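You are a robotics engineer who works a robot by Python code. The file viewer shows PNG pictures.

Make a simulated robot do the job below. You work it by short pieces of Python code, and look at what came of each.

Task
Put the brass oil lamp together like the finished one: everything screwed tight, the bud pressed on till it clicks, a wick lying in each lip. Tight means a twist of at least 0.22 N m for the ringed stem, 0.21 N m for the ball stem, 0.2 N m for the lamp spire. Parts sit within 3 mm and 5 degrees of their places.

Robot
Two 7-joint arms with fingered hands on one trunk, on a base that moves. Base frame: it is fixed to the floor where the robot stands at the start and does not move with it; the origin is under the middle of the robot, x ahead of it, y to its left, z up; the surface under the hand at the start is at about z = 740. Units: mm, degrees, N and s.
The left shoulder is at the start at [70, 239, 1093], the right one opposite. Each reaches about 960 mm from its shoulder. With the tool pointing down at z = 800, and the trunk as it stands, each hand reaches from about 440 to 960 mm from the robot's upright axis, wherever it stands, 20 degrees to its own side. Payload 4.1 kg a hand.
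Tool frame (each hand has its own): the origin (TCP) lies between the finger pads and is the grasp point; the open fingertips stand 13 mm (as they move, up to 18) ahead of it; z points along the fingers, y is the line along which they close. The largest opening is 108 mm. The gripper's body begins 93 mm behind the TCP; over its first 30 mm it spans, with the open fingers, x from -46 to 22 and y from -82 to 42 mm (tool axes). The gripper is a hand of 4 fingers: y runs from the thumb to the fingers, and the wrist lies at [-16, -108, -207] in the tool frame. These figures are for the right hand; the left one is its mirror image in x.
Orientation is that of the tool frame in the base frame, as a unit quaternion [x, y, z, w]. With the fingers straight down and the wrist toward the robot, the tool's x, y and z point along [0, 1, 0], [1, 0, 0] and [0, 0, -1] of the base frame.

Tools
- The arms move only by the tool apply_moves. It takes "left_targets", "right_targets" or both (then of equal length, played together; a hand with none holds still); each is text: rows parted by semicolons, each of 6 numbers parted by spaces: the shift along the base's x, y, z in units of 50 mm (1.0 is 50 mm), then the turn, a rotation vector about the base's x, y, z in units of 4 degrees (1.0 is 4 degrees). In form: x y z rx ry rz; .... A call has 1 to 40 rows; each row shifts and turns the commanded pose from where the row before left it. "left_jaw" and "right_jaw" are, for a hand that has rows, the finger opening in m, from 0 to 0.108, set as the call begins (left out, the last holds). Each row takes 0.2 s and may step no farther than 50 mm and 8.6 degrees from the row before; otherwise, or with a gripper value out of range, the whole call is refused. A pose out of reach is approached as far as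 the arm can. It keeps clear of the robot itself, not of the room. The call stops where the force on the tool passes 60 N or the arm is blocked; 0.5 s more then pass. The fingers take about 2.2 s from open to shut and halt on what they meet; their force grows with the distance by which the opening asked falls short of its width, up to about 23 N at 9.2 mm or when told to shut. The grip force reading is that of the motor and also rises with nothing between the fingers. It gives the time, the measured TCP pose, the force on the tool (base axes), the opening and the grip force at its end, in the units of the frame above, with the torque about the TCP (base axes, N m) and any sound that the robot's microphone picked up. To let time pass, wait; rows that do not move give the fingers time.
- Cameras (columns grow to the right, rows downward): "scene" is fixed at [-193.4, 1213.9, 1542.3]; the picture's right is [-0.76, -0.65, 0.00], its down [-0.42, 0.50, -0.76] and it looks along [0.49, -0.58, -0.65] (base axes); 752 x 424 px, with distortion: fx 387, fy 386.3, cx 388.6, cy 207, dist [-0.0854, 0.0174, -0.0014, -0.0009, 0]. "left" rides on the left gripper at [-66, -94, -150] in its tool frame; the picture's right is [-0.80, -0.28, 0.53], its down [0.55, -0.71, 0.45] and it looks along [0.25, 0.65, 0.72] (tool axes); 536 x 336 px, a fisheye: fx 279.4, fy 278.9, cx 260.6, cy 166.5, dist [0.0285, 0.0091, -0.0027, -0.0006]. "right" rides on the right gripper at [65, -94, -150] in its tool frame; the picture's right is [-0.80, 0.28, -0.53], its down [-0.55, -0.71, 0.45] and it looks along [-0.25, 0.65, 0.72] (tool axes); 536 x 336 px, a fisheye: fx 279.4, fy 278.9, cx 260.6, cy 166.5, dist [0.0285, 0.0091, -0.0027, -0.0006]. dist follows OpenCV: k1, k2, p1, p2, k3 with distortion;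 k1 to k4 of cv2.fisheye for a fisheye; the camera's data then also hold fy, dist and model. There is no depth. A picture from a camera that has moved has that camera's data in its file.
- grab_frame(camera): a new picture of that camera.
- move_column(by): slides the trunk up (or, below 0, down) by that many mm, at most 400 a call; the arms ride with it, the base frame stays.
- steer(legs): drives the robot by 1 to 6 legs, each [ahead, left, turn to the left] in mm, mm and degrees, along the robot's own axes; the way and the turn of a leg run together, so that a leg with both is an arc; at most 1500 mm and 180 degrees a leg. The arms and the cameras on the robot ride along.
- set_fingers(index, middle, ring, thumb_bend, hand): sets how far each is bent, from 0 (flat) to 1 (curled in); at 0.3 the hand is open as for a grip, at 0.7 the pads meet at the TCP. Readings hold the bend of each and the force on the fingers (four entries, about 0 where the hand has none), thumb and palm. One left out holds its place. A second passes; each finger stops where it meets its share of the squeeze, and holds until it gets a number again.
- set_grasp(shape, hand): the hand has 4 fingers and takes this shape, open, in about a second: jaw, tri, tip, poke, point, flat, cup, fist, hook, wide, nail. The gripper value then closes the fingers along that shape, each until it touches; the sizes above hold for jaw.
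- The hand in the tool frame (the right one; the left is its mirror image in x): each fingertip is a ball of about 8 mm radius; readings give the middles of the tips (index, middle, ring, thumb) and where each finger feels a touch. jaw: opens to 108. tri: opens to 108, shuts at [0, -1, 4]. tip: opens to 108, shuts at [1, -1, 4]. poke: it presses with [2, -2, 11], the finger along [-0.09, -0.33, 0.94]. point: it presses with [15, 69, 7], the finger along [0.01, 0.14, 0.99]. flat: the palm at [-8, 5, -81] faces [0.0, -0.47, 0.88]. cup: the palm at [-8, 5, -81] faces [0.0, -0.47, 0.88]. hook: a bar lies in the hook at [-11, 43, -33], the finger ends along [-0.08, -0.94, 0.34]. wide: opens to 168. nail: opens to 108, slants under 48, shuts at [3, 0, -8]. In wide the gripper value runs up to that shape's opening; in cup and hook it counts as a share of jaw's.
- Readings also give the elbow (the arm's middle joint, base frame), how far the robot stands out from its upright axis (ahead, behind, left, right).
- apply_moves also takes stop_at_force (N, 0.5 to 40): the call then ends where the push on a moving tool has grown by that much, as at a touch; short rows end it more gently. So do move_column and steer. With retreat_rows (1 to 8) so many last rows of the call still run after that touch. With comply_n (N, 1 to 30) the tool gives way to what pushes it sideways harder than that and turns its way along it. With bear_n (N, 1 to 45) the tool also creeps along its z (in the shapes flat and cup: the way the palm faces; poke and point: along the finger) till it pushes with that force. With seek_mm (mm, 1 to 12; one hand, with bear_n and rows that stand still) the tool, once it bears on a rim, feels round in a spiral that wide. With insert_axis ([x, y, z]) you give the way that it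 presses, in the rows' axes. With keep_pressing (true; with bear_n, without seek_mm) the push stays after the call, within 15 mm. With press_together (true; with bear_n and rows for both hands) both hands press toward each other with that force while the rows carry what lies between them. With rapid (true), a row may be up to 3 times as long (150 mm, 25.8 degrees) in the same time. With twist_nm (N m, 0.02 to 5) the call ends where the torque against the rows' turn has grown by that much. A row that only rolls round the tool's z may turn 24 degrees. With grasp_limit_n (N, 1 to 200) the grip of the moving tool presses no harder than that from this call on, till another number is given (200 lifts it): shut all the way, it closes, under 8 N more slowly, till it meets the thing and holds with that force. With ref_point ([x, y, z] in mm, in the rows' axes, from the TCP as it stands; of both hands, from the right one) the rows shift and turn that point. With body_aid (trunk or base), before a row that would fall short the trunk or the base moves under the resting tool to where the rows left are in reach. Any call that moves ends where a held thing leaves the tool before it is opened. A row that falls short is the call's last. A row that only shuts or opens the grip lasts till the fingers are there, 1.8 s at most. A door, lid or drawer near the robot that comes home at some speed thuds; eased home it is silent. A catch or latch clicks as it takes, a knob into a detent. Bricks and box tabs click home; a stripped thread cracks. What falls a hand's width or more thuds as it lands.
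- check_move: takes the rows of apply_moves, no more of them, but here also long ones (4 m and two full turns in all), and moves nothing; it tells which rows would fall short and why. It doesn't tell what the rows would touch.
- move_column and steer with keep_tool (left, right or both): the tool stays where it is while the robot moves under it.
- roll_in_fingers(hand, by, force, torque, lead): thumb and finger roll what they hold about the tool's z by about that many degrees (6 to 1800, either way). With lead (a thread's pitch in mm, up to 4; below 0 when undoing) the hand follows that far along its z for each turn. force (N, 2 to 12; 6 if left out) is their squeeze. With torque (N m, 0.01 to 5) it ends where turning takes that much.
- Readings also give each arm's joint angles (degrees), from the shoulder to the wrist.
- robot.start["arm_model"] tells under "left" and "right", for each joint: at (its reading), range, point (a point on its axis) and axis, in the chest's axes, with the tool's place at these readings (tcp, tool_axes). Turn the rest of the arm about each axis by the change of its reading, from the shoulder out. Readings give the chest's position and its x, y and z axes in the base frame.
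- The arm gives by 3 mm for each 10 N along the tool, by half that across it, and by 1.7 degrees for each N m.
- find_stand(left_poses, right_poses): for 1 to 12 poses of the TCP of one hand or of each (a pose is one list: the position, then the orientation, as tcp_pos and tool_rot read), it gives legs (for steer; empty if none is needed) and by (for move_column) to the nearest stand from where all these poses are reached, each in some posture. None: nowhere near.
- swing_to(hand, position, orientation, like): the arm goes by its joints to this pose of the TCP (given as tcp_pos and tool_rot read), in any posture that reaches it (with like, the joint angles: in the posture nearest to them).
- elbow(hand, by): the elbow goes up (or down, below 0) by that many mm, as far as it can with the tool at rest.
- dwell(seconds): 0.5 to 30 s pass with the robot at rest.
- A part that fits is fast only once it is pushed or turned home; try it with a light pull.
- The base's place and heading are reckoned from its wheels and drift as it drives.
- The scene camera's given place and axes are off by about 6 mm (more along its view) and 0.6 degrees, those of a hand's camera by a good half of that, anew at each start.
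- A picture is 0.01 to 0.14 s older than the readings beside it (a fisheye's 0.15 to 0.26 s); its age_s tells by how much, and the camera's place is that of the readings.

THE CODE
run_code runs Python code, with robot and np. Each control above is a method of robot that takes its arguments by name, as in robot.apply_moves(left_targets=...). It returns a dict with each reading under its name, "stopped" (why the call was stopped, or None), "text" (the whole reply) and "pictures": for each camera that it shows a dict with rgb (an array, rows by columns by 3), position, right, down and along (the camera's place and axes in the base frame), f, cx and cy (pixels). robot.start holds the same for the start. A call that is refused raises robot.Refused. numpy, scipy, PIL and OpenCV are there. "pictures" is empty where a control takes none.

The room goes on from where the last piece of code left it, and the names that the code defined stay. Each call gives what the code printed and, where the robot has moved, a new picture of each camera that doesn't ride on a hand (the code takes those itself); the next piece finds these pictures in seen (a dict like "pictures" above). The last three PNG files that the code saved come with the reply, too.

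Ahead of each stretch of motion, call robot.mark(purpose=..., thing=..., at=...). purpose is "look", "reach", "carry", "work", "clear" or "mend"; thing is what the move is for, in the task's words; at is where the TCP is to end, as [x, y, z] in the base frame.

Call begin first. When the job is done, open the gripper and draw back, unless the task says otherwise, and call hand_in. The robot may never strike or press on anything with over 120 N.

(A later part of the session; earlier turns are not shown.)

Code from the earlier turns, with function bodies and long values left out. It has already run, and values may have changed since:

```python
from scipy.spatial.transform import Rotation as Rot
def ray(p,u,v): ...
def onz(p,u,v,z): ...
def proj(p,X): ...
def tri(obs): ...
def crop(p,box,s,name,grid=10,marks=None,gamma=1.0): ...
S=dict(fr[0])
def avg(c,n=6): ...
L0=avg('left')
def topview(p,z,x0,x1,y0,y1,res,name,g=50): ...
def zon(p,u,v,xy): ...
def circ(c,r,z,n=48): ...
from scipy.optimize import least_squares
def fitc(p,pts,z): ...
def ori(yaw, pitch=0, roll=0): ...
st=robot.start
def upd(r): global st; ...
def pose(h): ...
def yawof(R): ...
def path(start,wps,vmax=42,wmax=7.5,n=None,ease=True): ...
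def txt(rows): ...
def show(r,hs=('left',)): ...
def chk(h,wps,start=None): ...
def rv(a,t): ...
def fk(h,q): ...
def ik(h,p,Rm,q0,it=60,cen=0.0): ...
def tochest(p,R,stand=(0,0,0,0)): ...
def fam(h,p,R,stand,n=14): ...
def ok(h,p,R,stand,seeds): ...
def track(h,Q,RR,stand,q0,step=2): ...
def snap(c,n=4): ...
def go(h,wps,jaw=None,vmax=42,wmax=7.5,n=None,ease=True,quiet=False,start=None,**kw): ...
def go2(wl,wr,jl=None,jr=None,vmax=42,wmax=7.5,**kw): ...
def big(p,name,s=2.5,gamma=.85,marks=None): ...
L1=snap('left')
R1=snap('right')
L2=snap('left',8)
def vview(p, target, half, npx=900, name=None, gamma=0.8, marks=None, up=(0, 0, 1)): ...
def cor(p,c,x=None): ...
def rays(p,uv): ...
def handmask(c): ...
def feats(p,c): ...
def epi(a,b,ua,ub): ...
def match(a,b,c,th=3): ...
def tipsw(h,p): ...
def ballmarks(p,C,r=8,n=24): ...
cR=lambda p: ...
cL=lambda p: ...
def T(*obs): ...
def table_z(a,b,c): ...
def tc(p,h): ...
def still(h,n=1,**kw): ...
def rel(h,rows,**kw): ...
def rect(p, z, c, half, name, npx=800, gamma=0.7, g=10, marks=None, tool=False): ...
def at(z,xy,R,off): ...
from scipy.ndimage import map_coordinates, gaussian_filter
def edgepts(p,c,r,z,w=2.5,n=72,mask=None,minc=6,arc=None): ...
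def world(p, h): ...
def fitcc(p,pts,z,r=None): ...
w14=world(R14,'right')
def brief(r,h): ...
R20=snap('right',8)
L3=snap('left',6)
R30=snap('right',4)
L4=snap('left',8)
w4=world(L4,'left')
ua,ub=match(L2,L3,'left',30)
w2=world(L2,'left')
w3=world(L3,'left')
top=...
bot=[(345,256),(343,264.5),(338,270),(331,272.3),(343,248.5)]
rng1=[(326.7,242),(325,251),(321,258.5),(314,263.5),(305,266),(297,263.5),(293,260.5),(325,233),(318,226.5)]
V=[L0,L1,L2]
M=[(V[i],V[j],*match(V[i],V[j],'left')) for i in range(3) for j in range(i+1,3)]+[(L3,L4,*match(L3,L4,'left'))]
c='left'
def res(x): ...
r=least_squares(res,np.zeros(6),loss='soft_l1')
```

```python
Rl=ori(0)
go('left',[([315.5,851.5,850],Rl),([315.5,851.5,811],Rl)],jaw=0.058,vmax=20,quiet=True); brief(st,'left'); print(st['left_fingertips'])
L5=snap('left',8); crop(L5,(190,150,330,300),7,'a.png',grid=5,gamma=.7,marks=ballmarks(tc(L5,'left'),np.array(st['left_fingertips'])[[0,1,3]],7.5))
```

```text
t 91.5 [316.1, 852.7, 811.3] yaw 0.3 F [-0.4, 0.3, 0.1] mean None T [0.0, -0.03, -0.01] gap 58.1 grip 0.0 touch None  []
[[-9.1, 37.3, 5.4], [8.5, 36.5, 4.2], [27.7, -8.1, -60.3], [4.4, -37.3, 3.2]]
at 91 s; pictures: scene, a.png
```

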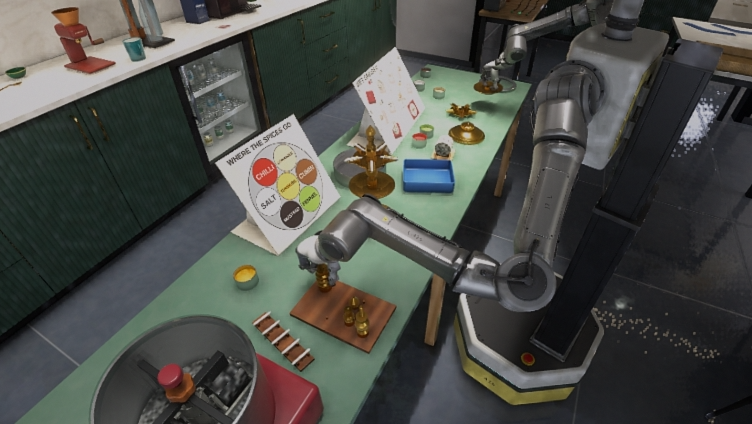

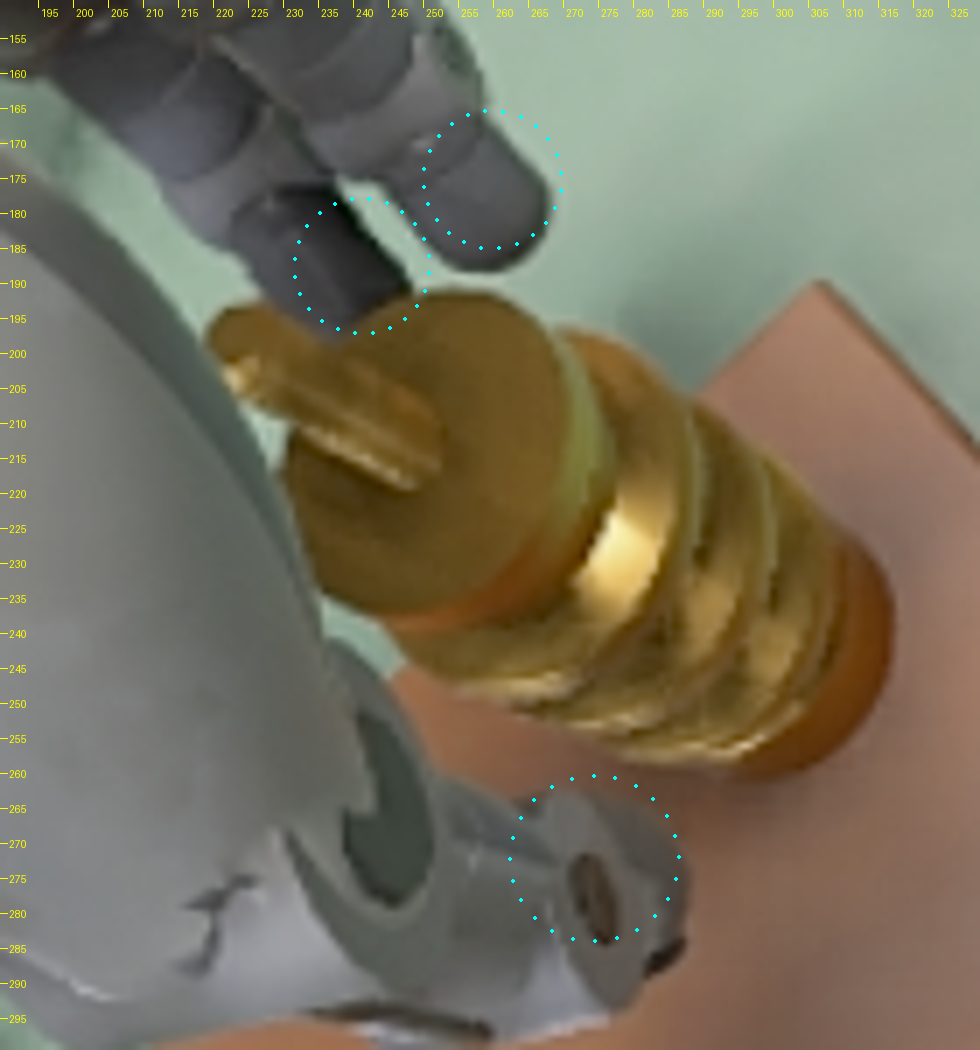

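```python
w5=world(L5,'left'); t5=tc(L5,'left')
top5=[(229.8,218),(231,226),(236,234),(245,237.3),(254,235.5),(262,230.5),(268,222),(270.2,212),(269,202),(263,193.7),(254,190.6),(247,191.7)]
T((w4,285.3,232.8),(w5,225.3,199)); T((cL(L4),285.3,232.8),(cL(L5),225.3,199)); T((w4,333.8,214.2),(w5,306.8,189.3)); T((cL(L4),333.8,214.2),(cL(L5),306.8,189.3))
for z in (822,825,828,831): print(z,fitcc(w4,top,z)[0],fitcc(w5,top5,z)[0])
def stack(p,circles,z0,c0,tool=True):
    pass
zt=-16
c5=fitcc(t5,top5,zt)[0]; print('tool top',c5)
def zfit(p,pts,c,zs):
    best=min((np.linalg.norm(fitcc(p,pts,z)[0][:2]-c[:2]),z) for z in zs); return best[1],fitcc(p,pts,best[1])[0]
for nm,pts in dict(flange_bot=[(277.3,215),(275.5,224),(270,232),(260,237.5),(250,239.7),(274.5,203),(271,197.5)],ring1=[(288.7,213),(288.5,224),(284,235),(276,244),(266,248.5),(255,247),(247,241),(283,202),(275,196.7)],ring2=[(299.5,222),(298.5,234),(293,244),(284,251),(275,253.7),(295,211),(289,206.5)],ring3=[(309,232),(307,243),(301,252),(292,257),(283,258.3),(305,220)],bot=[(317.3,238),(315.5,249),(309,257),(300,261),(315.5,230),(311,225)]).items():
    print(nm,zfit(t5,pts,c5,np.arange(-20,80,.5)))
```

```text
[319.9 856.1 844.2] [0.7 0.7]
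[322.1 857.3 845.1] [1.4 1.4]
[360.4 829.7 742.4] [1. 1.]
[362.1 830.3 744.5] [1.8 1.8]
822 [317.33 855.05  16.3 ] [317.4  854.1   16.11]
825 [315.99 854.1   16.07] [315.32 852.62  15.77]
828 [314.65 853.16  15.84] [313.25 851.13  15.42]
831 [313.31 852.21  15.61] [311.17 849.65  15.07]
tool top [-1.23 -2.4  15.51]
flange_bot (np.float64(-8.0), array([-1.67, -2.2 , 15.43]))
ring1 (np.float64(2.5), array([-1.4 , -2.35, 18.45]))
ring2 (np.float64(19.0), array([-1.15, -2.26, 18.51]))
ring3 (np.float64(36.5), array([-0.81, -2.76, 18.11]))
bot (np.float64(56.5), array([-0.84, -2.72, 17.01]))
at 91 s; pictures: none, as the robot has not moved
```

```python
r=rel('left',[(1,0,-4.5),(1,0,-4.5)]); 
r=still('left',10,left_jaw=0.0,grasp_limit_n=200); brief(r,'left'); print(r['left_fingertips'],r['left_finger forces'])
L6=snap('left',8); crop(L6,(190,150,330,300),7,'a.png',grid=5,gamma=.7)
```

```text
t 96.2 [317.4, 852.5, 801.7] yaw 0.2 F [1.2, 0.6, 0.7] mean [1.0, 0.04, 0.03] T [0.01, -0.09, 0.0] gap 22.4 grip 17.9 touch [[-8.8, 16.7, 0.3], [6.1, 15.8, 11.7], None, [0.6, -17.9, -5.0]]  []
[[-10.6, 17.8, 5.1], [9.1, 17.8, 4.9], [27.3, -4.7, -71.1], [1.3, -20.2, 2.2]] [11.7, 8.8, 0.0, 0.1, 16.2, 0.0]
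at 96 s; pictures: scene, a.png
```

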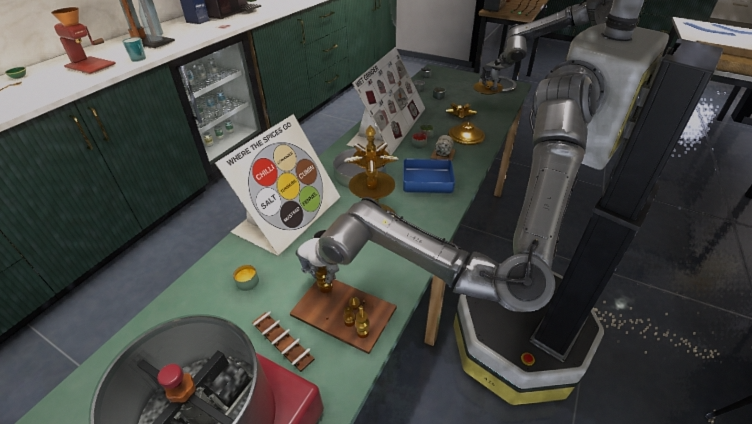

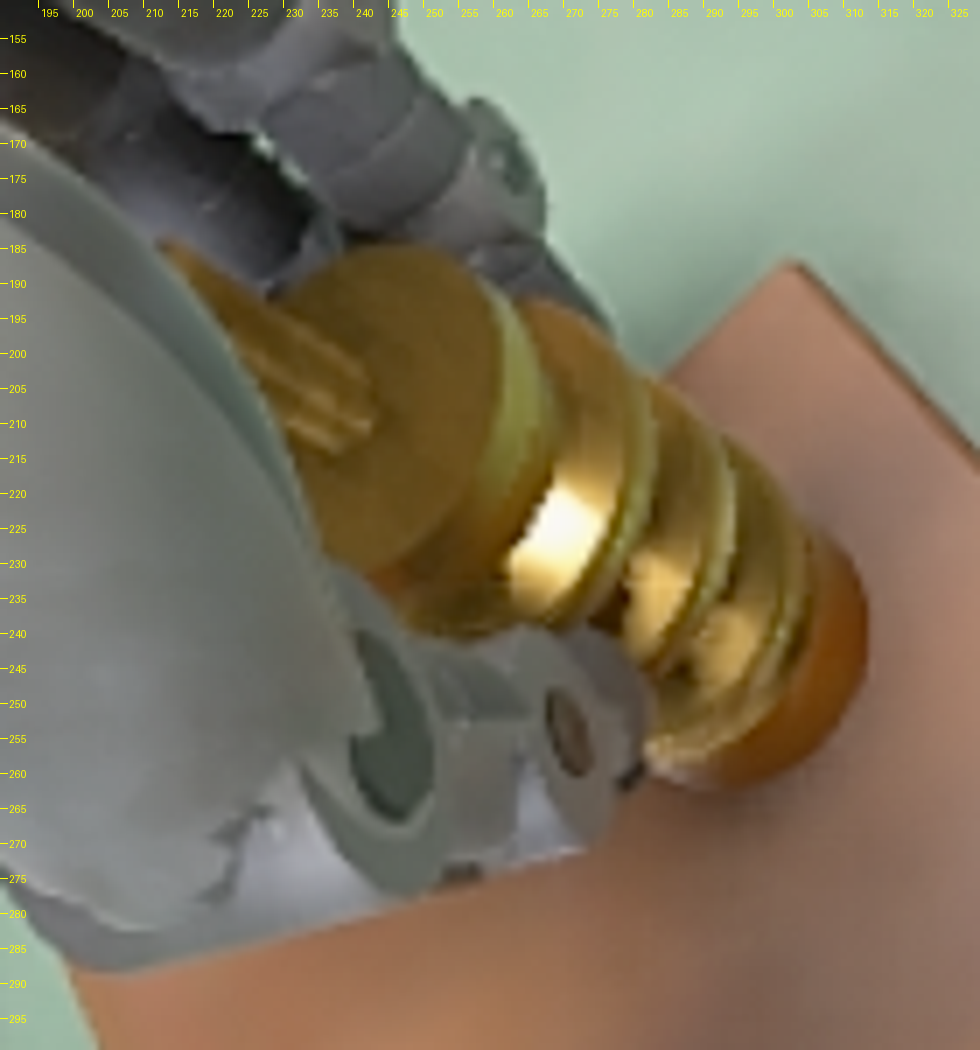

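```python
robot.mark(purpose='carry',thing='ringed stem onto the base stud',at=[464,-60,860])
r=rel('left',[(0,0,3),(0,0,5),(0,0,8),(0,0,12),(0,0,12),(0,0,8),(0,0,0),(0,0,0)]); brief(r,'left'); print(r['left_fingertips'],r['left_finger forces'],r['left_joint angles'],r['left_elbow'])
L7=snap('left',8); crop(L7,(190,150,350,300),7,'a.png',grid=5,gamma=.7)
STAND=(-64,181,0,110)
p,R=pose('left')
wps=[([340,790,1080],ori(-5)),([400,620,1165],ori(-15)),([470,400,1150],ori(-20)),([490,120,1010],ori(-10)),([470,-20,930],ori(0))]
rows,Q,RR=path((p,R),wps); print(len(rows))
q=track('left',Q,RR,STAND,r['left_joint angles'])
chk('left',wps+[([464,-60,860],ori(0)),([464,-60,860],ori(-80)),([464,-60,860],ori(-160))])
```

```text
t 98.3 [318.9, 853.4, 850.1] yaw 0.2 F [-0.3, 0.5, -4.4] mean [0.29, 0.14, -4.65] T [0.01, 0.03, -0.03] gap 21.6 grip 22.9 touch [[-8.0, 18.1, -2.2], [6.2, 14.2, 11.9], None, [0.2, -17.7, -4.6]]  []
[[-8.4, 18.2, 5.4], [9.8, 17.7, 5.0], [27.3, -4.7, -71.1], [1.3, -20.2, 2.2]] [13.5, 11.5, 0.1, 0.1, 20.5, 0.1] [-24.8, 53.2, 31.9, 109.7, 65.8, -66.5, -8.5] [-102.2, 731.1, 1001.7]
33
[319. 853. 850.] 0 [-25.  53.  32. 110.  66. -67.  -8.] err 0 0 elb [-102.  732. 1004.]
[320. 851. 895.] -1 [-25.  56.  36. 113.  69. -71.  -6.] err 0 0 elb [-101.  744. 1024.]
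[324. 837. 976.] -2 [-26.  63.  43. 117.  76. -77.  -1.] err 0 0 elb [ -94.  765. 1063.]
[ 333.  812. 1043.] -4 [-26.  69.  48. 120.  82. -80.   4.] err 0 0 elb [ -81.  781. 1102.]
[ 343.  781. 1091.] -6 [-26.  74.  51. 122.  87. -82.   9.] err 0 0 elb [ -66.  792. 1136.]
[ 364.  723. 1134.] -10 [-23.  82.  51. 126.  92. -82.  16.] err 0 0 elb [ -40.  801. 1177.]
[ 390.  650. 1162.] -13 [-19.  91.  46. 129.  95. -76.  24.] err 0 0 elb [  -7.  803. 1232.]
[ 414.  581. 1164.] -16 [-15. 102.  37. 133.  96. -66.  33.] err 0 0 elb [  21.  793. 1297.]
[ 441.  510. 1161.] -18 [-16. 120.  30. 134.  95. -48.  43.] err 0 0 elb [  54.  747. 1399.]
[ 463.  439. 1154.] -19 [-26. 134.  37. 134.  91. -38.  54.] err 0 0 elb [ 101.  693. 1455.]
[ 473.  370. 1144.] -19 [-35. 142.  46. 133.  83. -37.  69.] err 0 0 elb [ 148.  653. 1470.]
[ 480.  303. 1119.] -17 [-64. 145.  77. 132.  71. -54.  80.] err 6 1 elb [ 222.  656. 1402.]
[ 486.  237. 1082.] -14 [-64. 145.  72. 136.  60. -49.  91.] err 60 6 elb [ 223.  657. 1400.]
[ 489.  172. 1041.] -12 [-64. 145.  67. 139.  51. -44. 101.] err 121 11 elb [ 223.  658. 1398.]
[ 490.  107. 1003.] -9 [-64. 145.  67. 139.  53. -41. 102.] err 184 16 elb [ 223.  658. 1398.]
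[483.  43. 967.] -5 [-64. 145.  66. 142.  50. -42. 109.] err 250 19 elb [ 223.  659. 1398.]
[472. -12. 935.] -1 [-64. 145.  66. 142.  50. -40. 113.] err 305 23 elb [ 223.  659. 1397.]
[470. -20. 930.] 0 [-64. 145.  65. 142.  50. -39. 114.] err 313 24 elb [ 223.  659. 1397.]
every row is in reach
left fingertips at the last pose, as now bent (base frame): [[443.0, -58.0, 855.0], [450.0, -76.0, 855.0], [477.0, -84.0, 931.0], [482.0, -55.0, 858.0]]
at 98 s; pictures: scene, a.png
```

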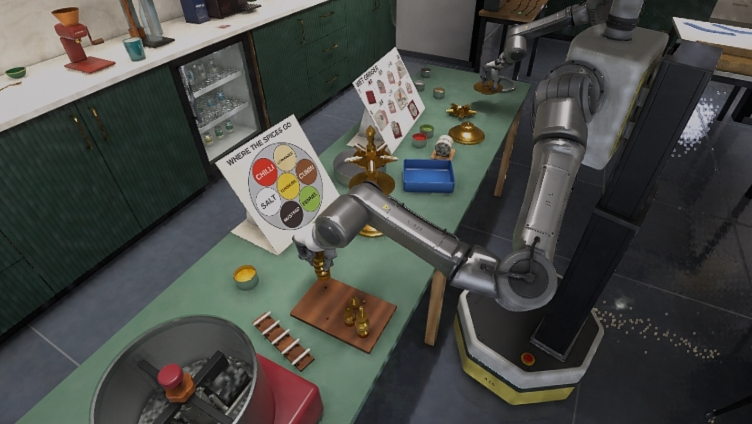

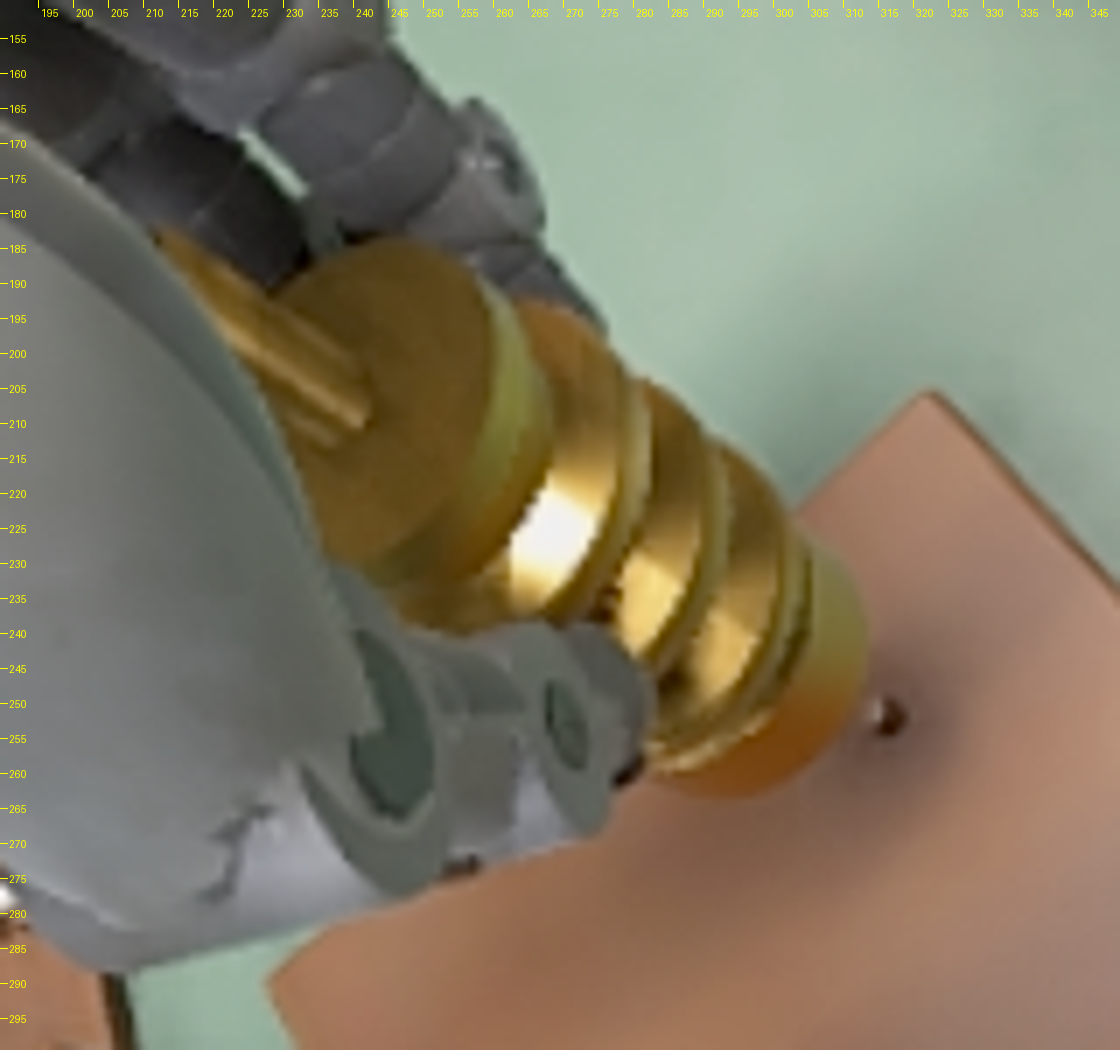

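```python
W1=[([335,810,1060],ori(-3)),([400,630,1165],ori(-12)),([480,380,1170],ori(-18)),([495,150,1140],ori(-10))]
W2=[([482,20,1010],ori(0)),([468,-30,890],ori(5))]
chk('left',W1+W2+[([464,-60,860],ori(5)),([464,-60,860],ori(-80)),([464,-60,860],ori(-160))])
go('left',W1,vmax=45)
```

```text
every row is in reach
left fingertips at the last pose, as now bent (base frame): [[443.0, -58.0, 855.0], [450.0, -76.0, 855.0], [477.0, -84.0, 931.0], [482.0, -55.0, 858.0]]
t 105.0 stopped None
left [494.4, 150.5, 1142.6] yaw -10.6 z [ 0.003  0.003 -1.   ] F [-0.4, 0.0, -4.5] T [-0.01, -0.04, 0.01] gap 21.2 grip 23.0
   q [88.3, 38.5, -60.1, 125.8, 63.7, -100.1, 89.8] elbow [393.7, 519.7, 1260.0] ff [17.8, 20.0, 0.0, 0.0, 23.4, 0.0]
   | left joints allow a turn about the tool's z of: [240.0, -120.0]
at 105 s; pictures: scene
```

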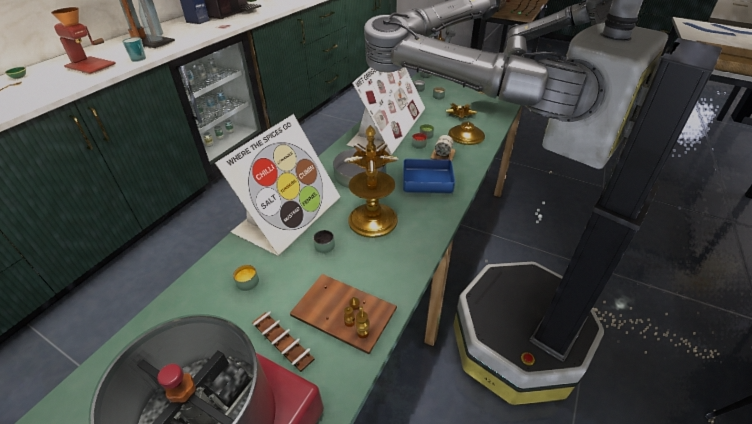

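```python
go('left',W2,vmax=42)
L8=snap('left',8); big(L8,'a.png'); crop(L8,(200,150,400,310),6,'b.png',grid=5,gamma=.7)
```

```text
t 107.5 stopped None
left [468.5, -31.9, 888.7] yaw 4.9 z [ 0.    -0.003 -1.   ] F [0.4, -0.4, -5.1] T [0.0, 0.01, 0.0] gap 20.8 grip 23.2
   q [81.6, 4.2, -88.3, 97.3, 43.0, -95.1, 117.5] elbow [388.8, 316.8, 1138.4] ff [15.7, 17.9, 0.1, 0.1, 23.4, 0.0]
   | left joints allow a turn about the tool's z of: [90.0, -80.0]
at 108 s; pictures: scene, a.png, b.png
```

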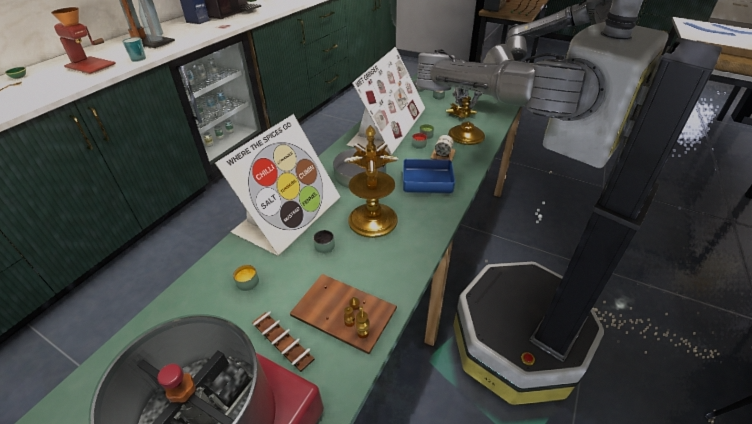

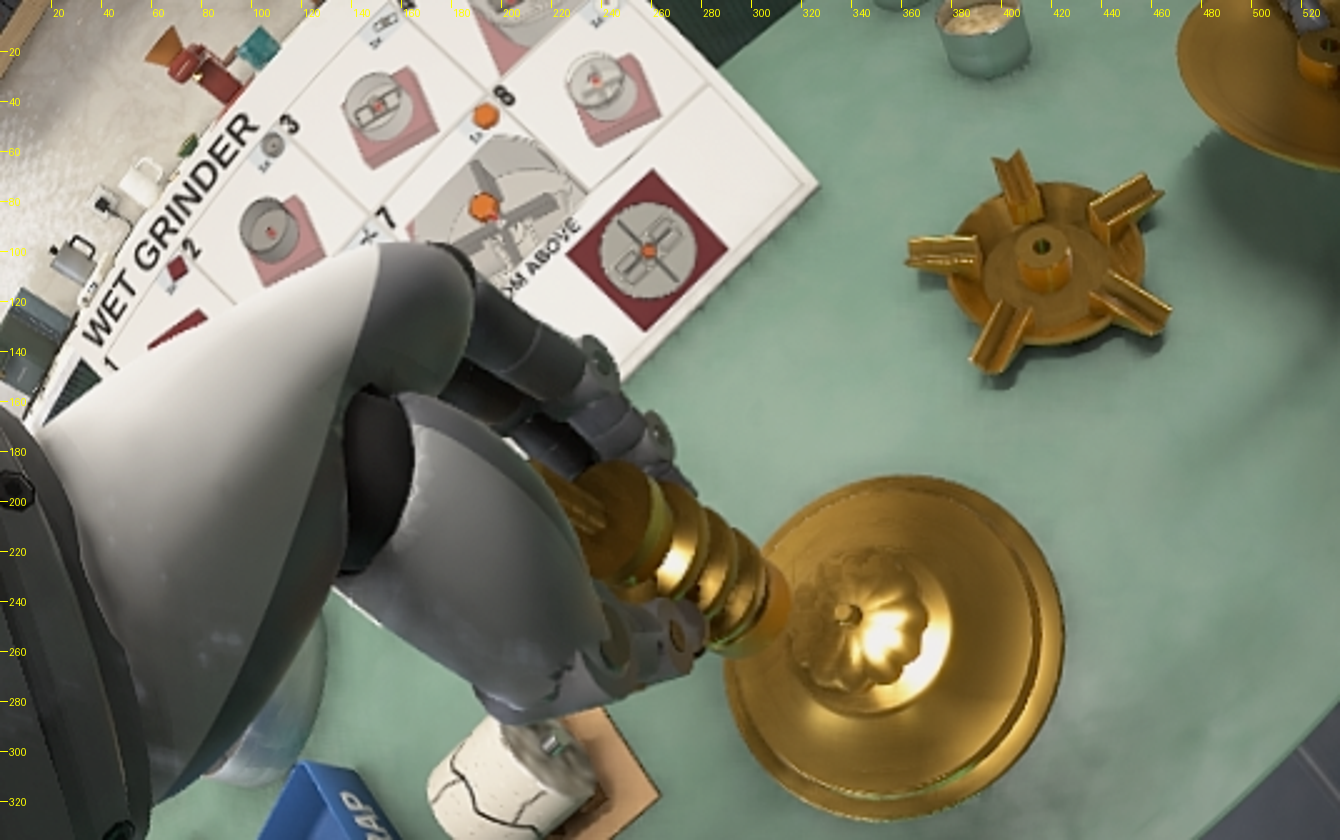

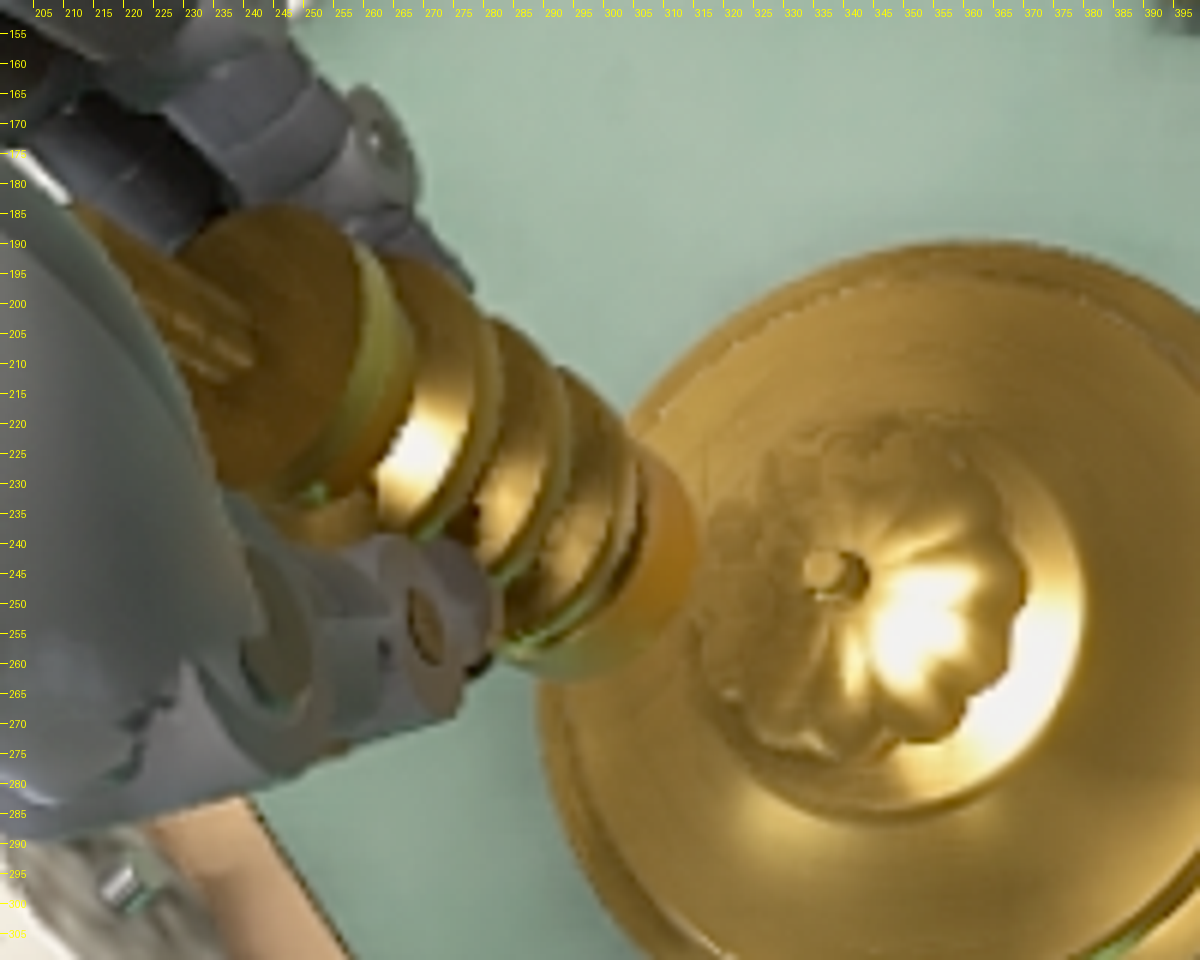

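```python
w8=world(L8,'left'); t8=tc(L8,'left')
e8=edgepts(w8,(464,-60),75.3,749,5,mask=lambda u,v:u>312 or v>266)
for z in (743,746,749,752): print(z,fitcc(w8,e8,z),'stud top',onz(w8,336.4,244.5,z+55.5).round(1))
# generic pose fit of a stack of circles: axis through (x,y,z) = top centre, leaning (a,b)
def stackpts(q,h,r,ang):
    ax=np.array([q[3],q[4],1.]);ax/=np.linalg.norm(ax); e1=np.cross([0,1,0],ax);e1/=np.linalg.norm(e1);e2=np.cross(ax,e1)
    return np.array(q[:3])+h*ax+r*(np.outer(np.cos(ang),e1)+np.outer(np.sin(ang),e2))
def stackres(p,q,data):
    ang=np.linspace(0,2*np.pi,720,endpoint=False); out=[]
    for h,r,pts in data:
        uv=proj(p,stackpts(q,h,r,ang)); pts=np.array(pts,float)
        i=np.linalg.norm(pts[:,None]-uv[None],axis=2).argmin(1); t=uv[(i+1)%720]-uv[i-1]; t/=np.linalg.norm(t,axis=1)[:,None]
        d=pts-uv[i]; out.append(d[:,0]*t[:,1]-d[:,1]*t[:,0])
    return np.concatenate(out)
def snapedge(p,q,h,r,a0,a1,n=14,w=2.0,minc=5):
    ang=np.radians(np.linspace(a0,a1,n)); uv=proj(p,stackpts(q,h,r,ang)); uv2=proj(p,stackpts(q,h,r,ang+.01)); t=uv2-uv; t/=np.linalg.norm(t,axis=1)[:,None]
    img=p['rgb'].astype(float); ds=np.arange(-w,w+.01,.1); out=[]
    for c,tt in zip(uv,t):
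        P=c+np.outer(ds,[tt[1],-tt[0]])
        prof=np.stack([map_coordinates(img[...,k],[P[:,1],P[:,0]],order=3,prefilter=False) for k in range(3)],1)
        g=np.linalg.norm(np.gradient(prof,.1,axis=0),axis=1); i=g.argmax()
        if 1<i<len(ds)-2 and g[i]>minc: out.append(P[i])
    return np.array(out).reshape(-1,2)
def drawstack(p,q,circles,box,s,name,extra=None):
    m=np.concatenate([proj(p,stackpts(q,h,r,np.linspace(0,2*np.pi,60))) for h,r in circles]+([extra] if extra is not None else []))
    crop(p,box,s,name,grid=5,gamma=.7,marks=m)
# model from the untouched stem (vertical) in L5
D5=dict(top=top5,flange=[(277.3,215),(275.5,224),(270,232),(260,237.5),(250,239.7),(274.5,203),(271,197.5)],bot=[(317.3,238),(315.5,249),(309,257),(300,261),(315.5,230),(311,225)])
up5=L5['R'].inv().apply([0,0,-1]); 
def f(x): return np.r_[stackres(t5,[x[0],x[1],-10.2,up5[0],up5[1]],[(0,x[2],D5['top']),(x[3],x[2],D5['flange']),(x[4],x[5],D5['bot'])])]
s=least_squares(f,[1.7,1.5,16.2,8,75,17]); print(s.x.round(2),np.abs(s.fun).max().round(2))
top8=[(229,190.5),(237,185.3),(246,183.7),(254,187),(258.6,196),(259.3,206),(256.5,217),(250,226),(243,230.5)]
fl8=[(263.5,195),(268.3,208),(266,219),(260,228.5),(252,233.5)]
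bot8=[(306,224),(312,229.5),(315.3,239),(313.3,250),(306,258.5),(296,262.6),(288,261.7)]
D8=[(0,s.x[2],top8),(s.x[3],s.x[2],fl8),(s.x[4],s.x[5],bot8)]
s8=least_squares(lambda q:np.r_[stackres(t8,q,D8),(q[2]+19.8)/2],[1,0,-19.8,0,0]); q8=s8.x; print(q8.round(3),np.abs(s8.fun).max().round(2),'bottom',stackpts(q8,s.x[4],0,np.zeros(1)).round(1))
drawstack(t8,q8,[(0,s.x[2]),(19.3,19.2),(36.5,19.2),(54.8,19.2),(s.x[4],s.x[5])],(200,170,330,280),9,'a.png')
```

```text
743 (array([464.1 , -59.54,  74.04]), np.float64(1.88), 32) stud top [460.9 -54.8 798.5]
746 (array([463.24, -60.02,  73.29]), np.float64(1.86), 32) stud top [459.9 -55.4 801.5]
749 (array([462.37, -60.5 ,  72.54]), np.float64(1.84), 32) stud top [458.8 -56.  804.5]
752 (array([461.51, -60.97,  71.78]), np.float64(1.82), 32) stud top [457.8 -56.7 807.5]
[ 1.55  1.7  16.18  8.15 77.08 17.33] 1.38
[ 9.7000e-01  8.0000e-02 -2.3697e+01 -4.0000e-03 -4.8000e-02] 1.95 bottom [[ 0.6 -3.6 53.3]]
at 108 s; pictures: a.png
```

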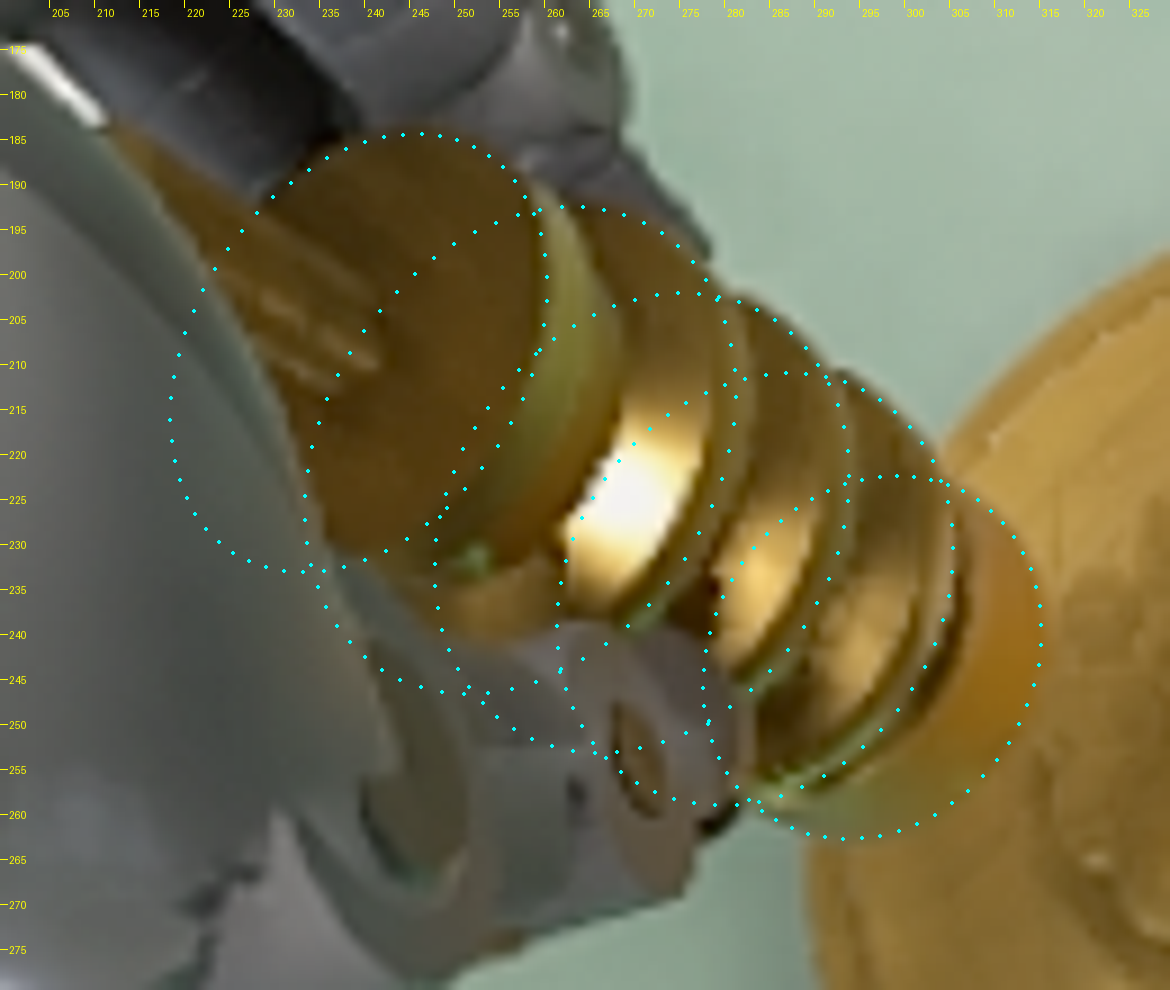

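```python
def rimpts(p,c,r,z,w=7,n=90,mask=None):
    img=p['rgb'].astype(float); idx=(img[...,0]-img[...,1]*.75-img[...,2]*.25)/(img.sum(2)/3+20)
    out=[]; ds=np.arange(w,-w-.01,-.1)
    for a in np.linspace(0,2*np.pi,n,endpoint=False):
        e=np.array([np.cos(a),np.sin(a),0]); uv=proj(p,np.array([c[0],c[1],z])+np.outer(r+ds,e))
        if uv[:,0].min()<2 or uv[:,0].max()>img.shape[1]-3 or uv[:,1].min()<2 or uv[:,1].max()>img.shape[0]-3: continue
        if mask is not None and not all(mask(*q) for q in uv[[0,-1]]): continue
        pr=np.stack([map_coordinates(img[...,k],[uv[:,1],uv[:,0]],order=1) for k in range(3)],1)
        bg=pr[:8].mean(0)
        if not bg[1]>bg[0]+8: continue
        d=pr[:,2]; lo=d.min()
        if bg[2]-lo<35: continue
        i=np.argmax(d<(bg[2]+np.minimum(lo+8,bg[2]-30))/2)
        if i>8: out.append(uv[i])
    return np.array(out)
e8=rimpts(w8,(461,-57),75,749,mask=lambda u,v:u>312 or v>266)
for z in (743,746,749,752): print(z,fitcc(w8,e8,z),'stud top',onz(w8,336.4,244.5,z+55.5).round(1))
for nm,w,cc,mk in (('R1',world(R1,'right'),(463,-60),None),('R14',w14,(463,-60),lambda u,v:u<225),('R20',world(R20,'right'),(463,-60),lambda u,v:v<240 or u<230),('L4',w4,(407,577),lambda u,v:v>50)):
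    e=rimpts(w,cc,75,749,mask=mk); print(nm,fitcc(w,e,749))
print('bowl hole',T((w8,416.7,98.6),(world(R30,'right'),76.3,161)))
crop(L8,(280,180,440,336),6,'a.png',marks=e8,gamma=.7)
```

```text
743 (array([460.25, -55.51,  76.91]), np.float64(0.21), 74) stud top [460.9 -54.8 798.5]
746 (array([459.43, -56.03,  76.13]), np.float64(0.21), 74) stud top [459.9 -55.4 801.5]
749 (array([458.6 , -56.55,  75.35]), np.float64(0.2), 74) stud top [458.8 -56.  804.5]
752 (array([457.78, -57.07,  74.57]), np.float64(0.2), 74) stud top [457.8 -56.7 807.5]
R1 (array([459.89, -60.4 ,  75.31]), np.float64(0.11), 90)
R14 (array([460.42, -60.6 ,  75.65]), np.float64(0.12), 51)
R20 (array([460.41, -65.49,  78.02]), np.float64(0.19), 53)
L4 (array([401.34, 581.91,  75.08]), np.float64(0.23), 26)
[ 590.8 -210.6  755.5] [0.6 0.6]
bowl hole [ 590.79481539 -210.64238762  755.50784997]
at 108 s; pictures: a.png
```

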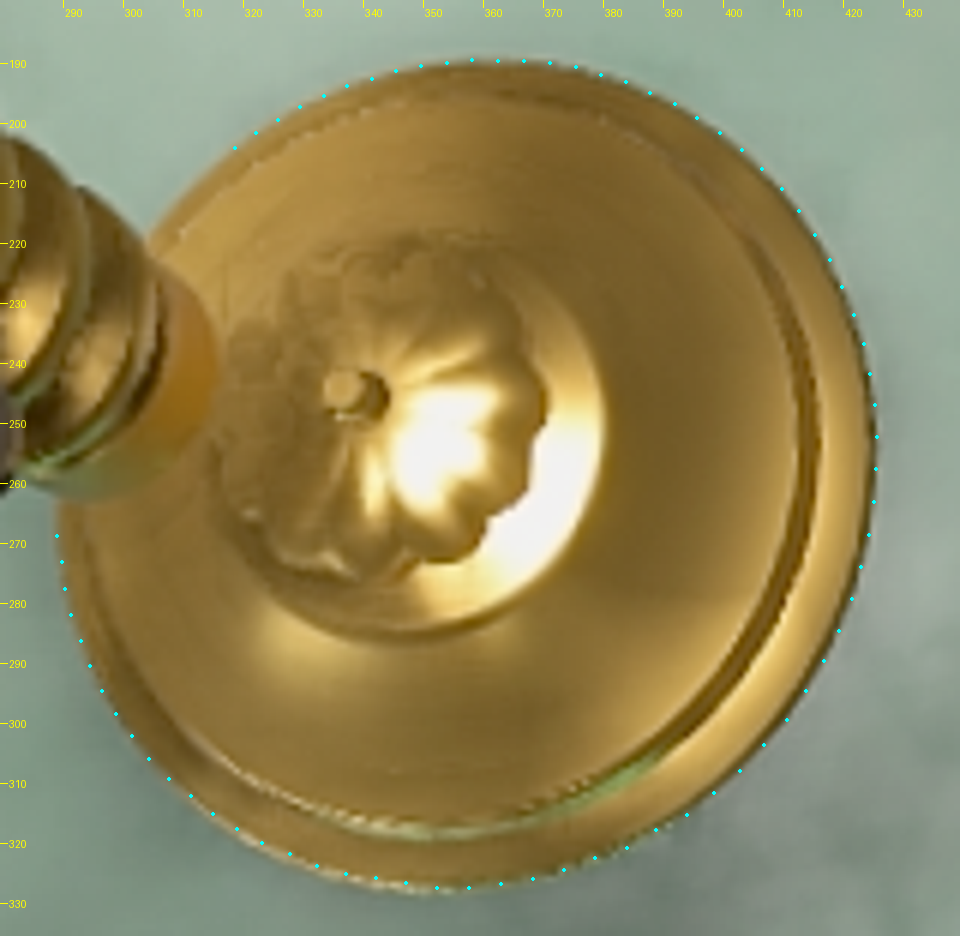

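```python
def upright(yaw,ax):
    R=ori(yaw); a=R.apply(np.array(ax,float)/np.linalg.norm(ax)); c=np.cross(a,[0,0,-1.])
    return Rot.from_rotvec(c/np.linalg.norm(c)*np.arcsin(np.linalg.norm(c)))*R
axS=[-0.004,-0.042,1]; bS=np.array([1.0,-3.0,54.5]); stud=np.array([458.8,-56.1,804.5])
Rn=upright(5,axS)
go('left',[(at(820,stud,Rn,bS),Rn),(at(811,stud,Rn,bS),Rn)],vmax=12,quiet=True); brief(st,'left')
p,R=pose('left'); print('bottom',(p+R.apply(bS)).round(1),R.apply(axS).round(3))
r=rel('left',[(0,0,-2)]*10,stop_at_force=3.5); brief(r,'left')
p,R=pose('left'); print('bottom',(p+R.apply(bS)).round(1))
L9=snap('left',8); crop(L9,(200,150,400,310),6,'b.png',grid=5,gamma=.7)
w9=world(L9,'left'); print(fitcc(w9,rimpts(w9,stud,75,749,mask=lambda u,v:u>290),749))
```

```text
t 109.0 [458.6, -56.2, 864.5] yaw 5.3 F [-0.5, 0.3, -5.2] mean None T [0.05, 0.03, -0.03] gap 21.2 grip 22.9 touch [[-10.1, 16.9, 0.9], [3.5, 13.2, 12.0], None, [0.1, -17.6, -2.2]]  []
bottom [457.7 -55.  809.9] [-1.000e-03  1.000e-03 -1.001e+00]
t 111.2 [458.9, -56.4, 854.9] yaw 5.3 F [0.3, 0.0, -4.4] mean None T [-0.03, 0.02, 0.01] gap 21.2 grip 23.1 touch [[-10.1, 14.9, 1.0], [3.6, 13.5, 11.4], None, [0.3, -18.3, -2.1]] stopped in row 8 (left hand): the force on the tool changed by as much as was asked; the commanded pose now lies on the row's line, as far along as the tool got []
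bottom [457.9 -55.2 800.3]
(array([458.37, -57.16,  76.11]), np.float64(0.12), 45)
at 111 s; pictures: scene, b.png
```

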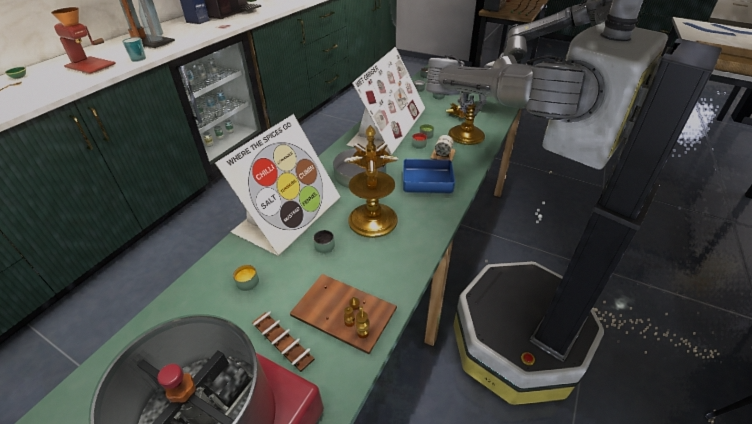

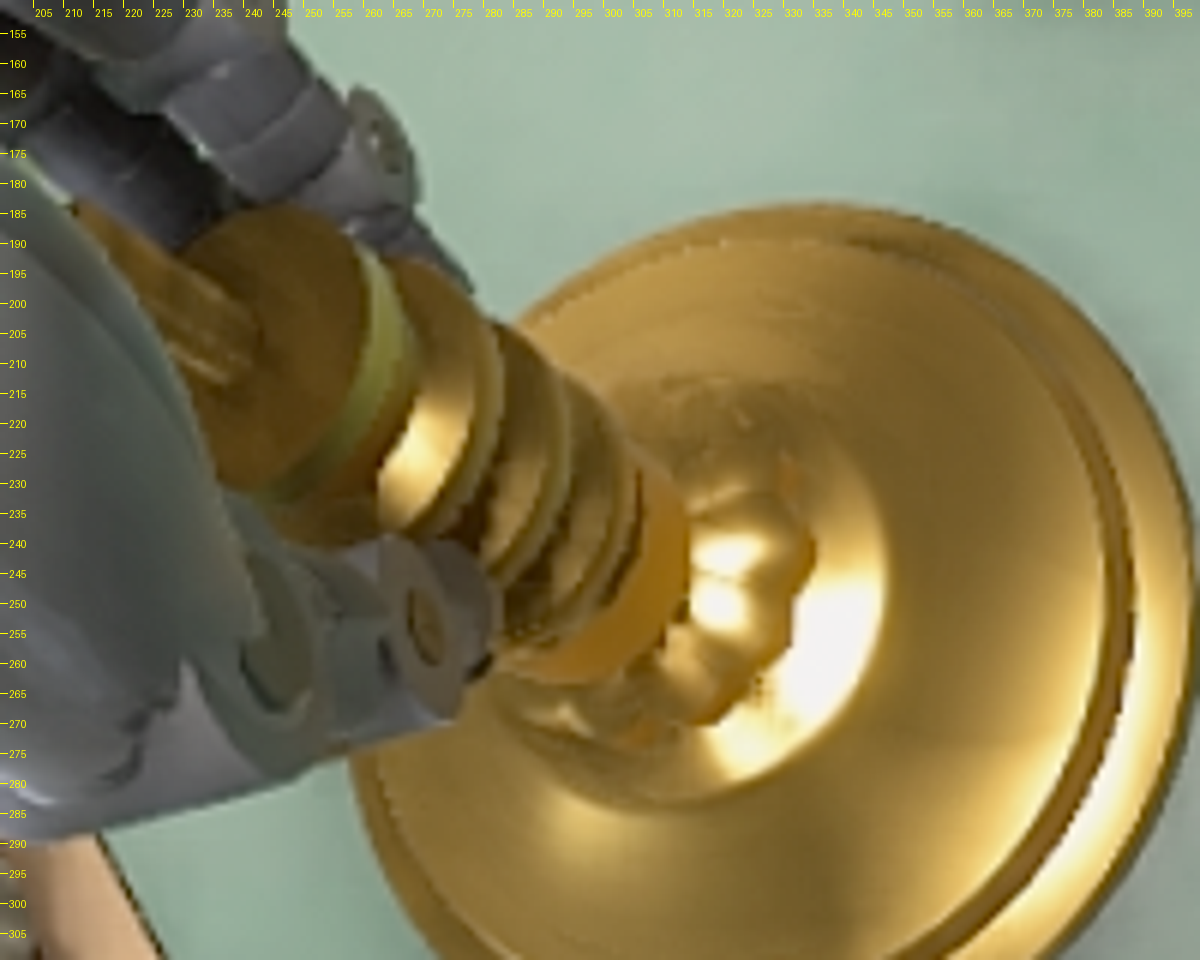

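```python
robot.mark(purpose='work',thing='ringed stem: screw on',at=[459,-56,848])
def turn(h,deg,step=8,**kw):
    n=int(np.ceil(abs(deg)/step)); r=rel(h,[(0,0,0,0,0,deg/n)]*n,**kw); brief(r,h); return r
r=still('left',4,bear_n=5); brief(r,'left')
r=turn('left',-80,8,bear_n=5,twist_nm=0.15); print(r['left_joint angles'],r['left_elbow'],r['text'].split('\n')[-8:] if r['stopped'] else '')
L10=snap('left',6); crop(L10,(200,150,400,310),6,'b.png',grid=5,gamma=.7)
```

```text
t 112.5 [459.1, -56.3, 854.8] yaw 5.3 F [-1.2, 0.5, 0.5] mean [-0.99, 0.16, 0.13] T [0.02, 0.0, -0.02] gap 21.3 grip 23.2 touch [[-9.2, 15.2, 0.3], [3.4, 13.5, 11.0], None, [0.2, -18.4, -1.3]]  []
t 115.0 [459.4, -56.1, 854.8] yaw -75.1 F [0.8, 0.1, -1.5] mean None T [0.03, -0.01, 0.01] gap 21.8 grip 23.0 touch [[-9.6, 14.7, 1.8], [5.1, 12.9, 11.0], None, [0.0, -18.2, -1.4]]  []
[89.1, 15.8, -103.6, 97.0, 47.9, -28.0, 52.8] [410.5, 378.6, 1196.3]
at 115 s; pictures: scene, b.png
```

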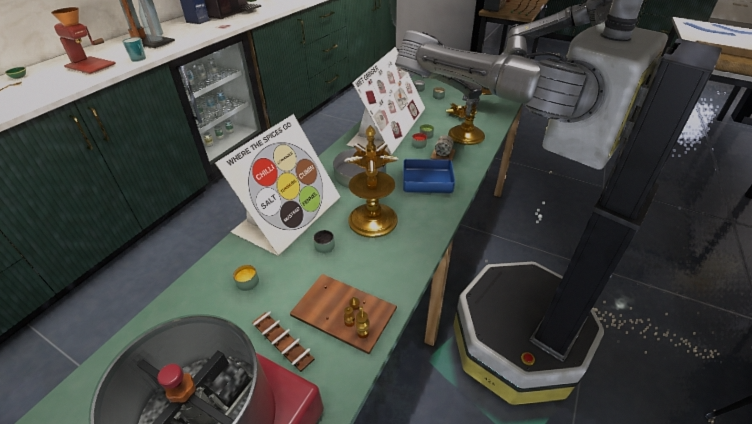

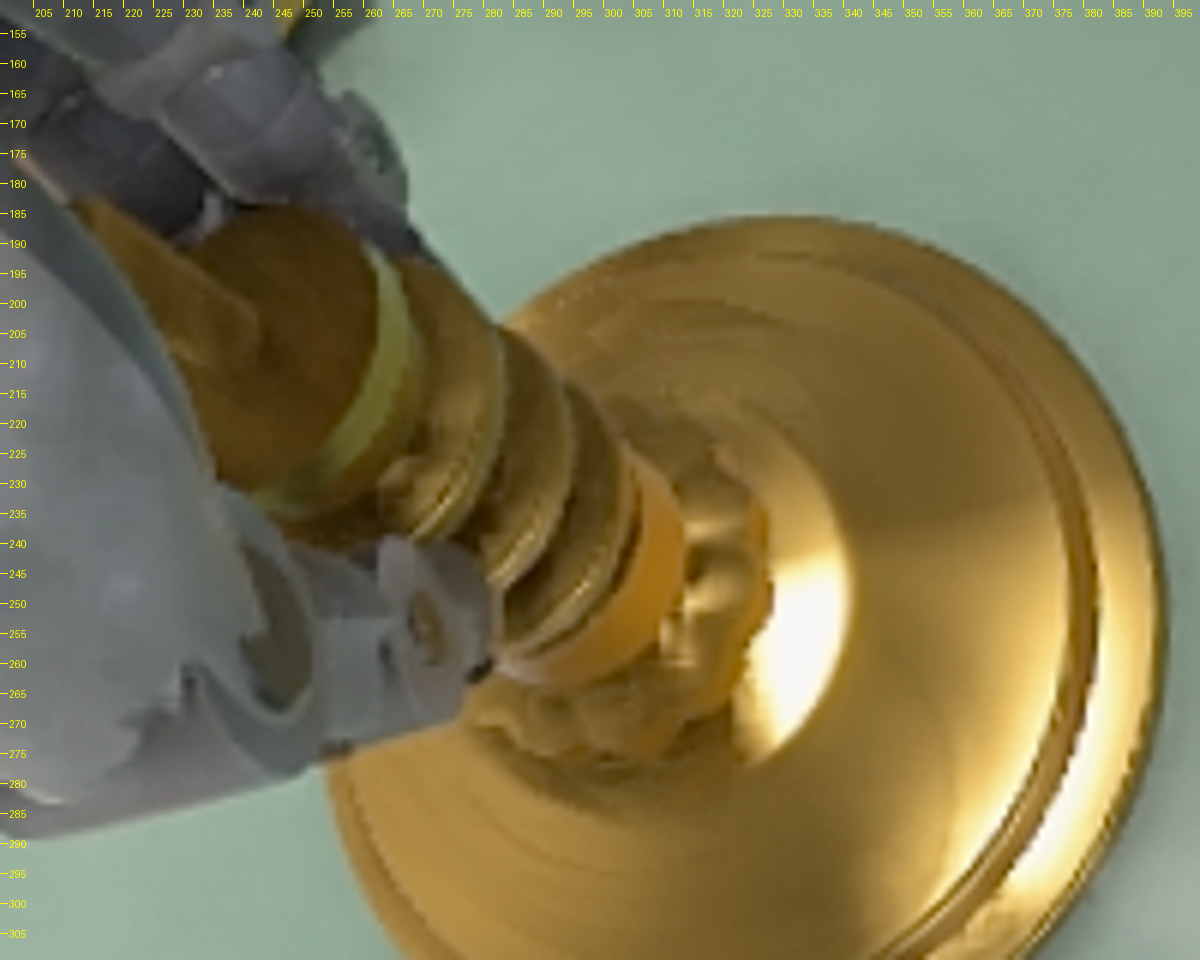

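```python
w10=world(L10,'left')
print('L10 rim',fitcc(w10,rimpts(w10,stud,75,749,mask=lambda u,v:u>290 or v>282),749))
print('L9 rim',fitcc(w9,rimpts(w9,stud,75,749,mask=lambda u,v:u>290 or v>282),749))
crop(L9,(265,200,355,290),10,'a.png',grid=5,gamma=.8)
crop(L10,(265,200,355,290),10,'b.png',grid=5,gamma=.8)
Ssc=avg('scene',10); crop(Ssc,(445,85,495,150),14,'c.png',grid=5,gamma=.7)
```

```text
L10 rim (array([463.17, -55.61,  75.64]), np.float64(0.35), 57)
L9 rim (array([458.5 , -57.88,  75.6 ]), np.float64(0.24), 57)
at 115 s; pictures: a.png, b.png, c.png
```

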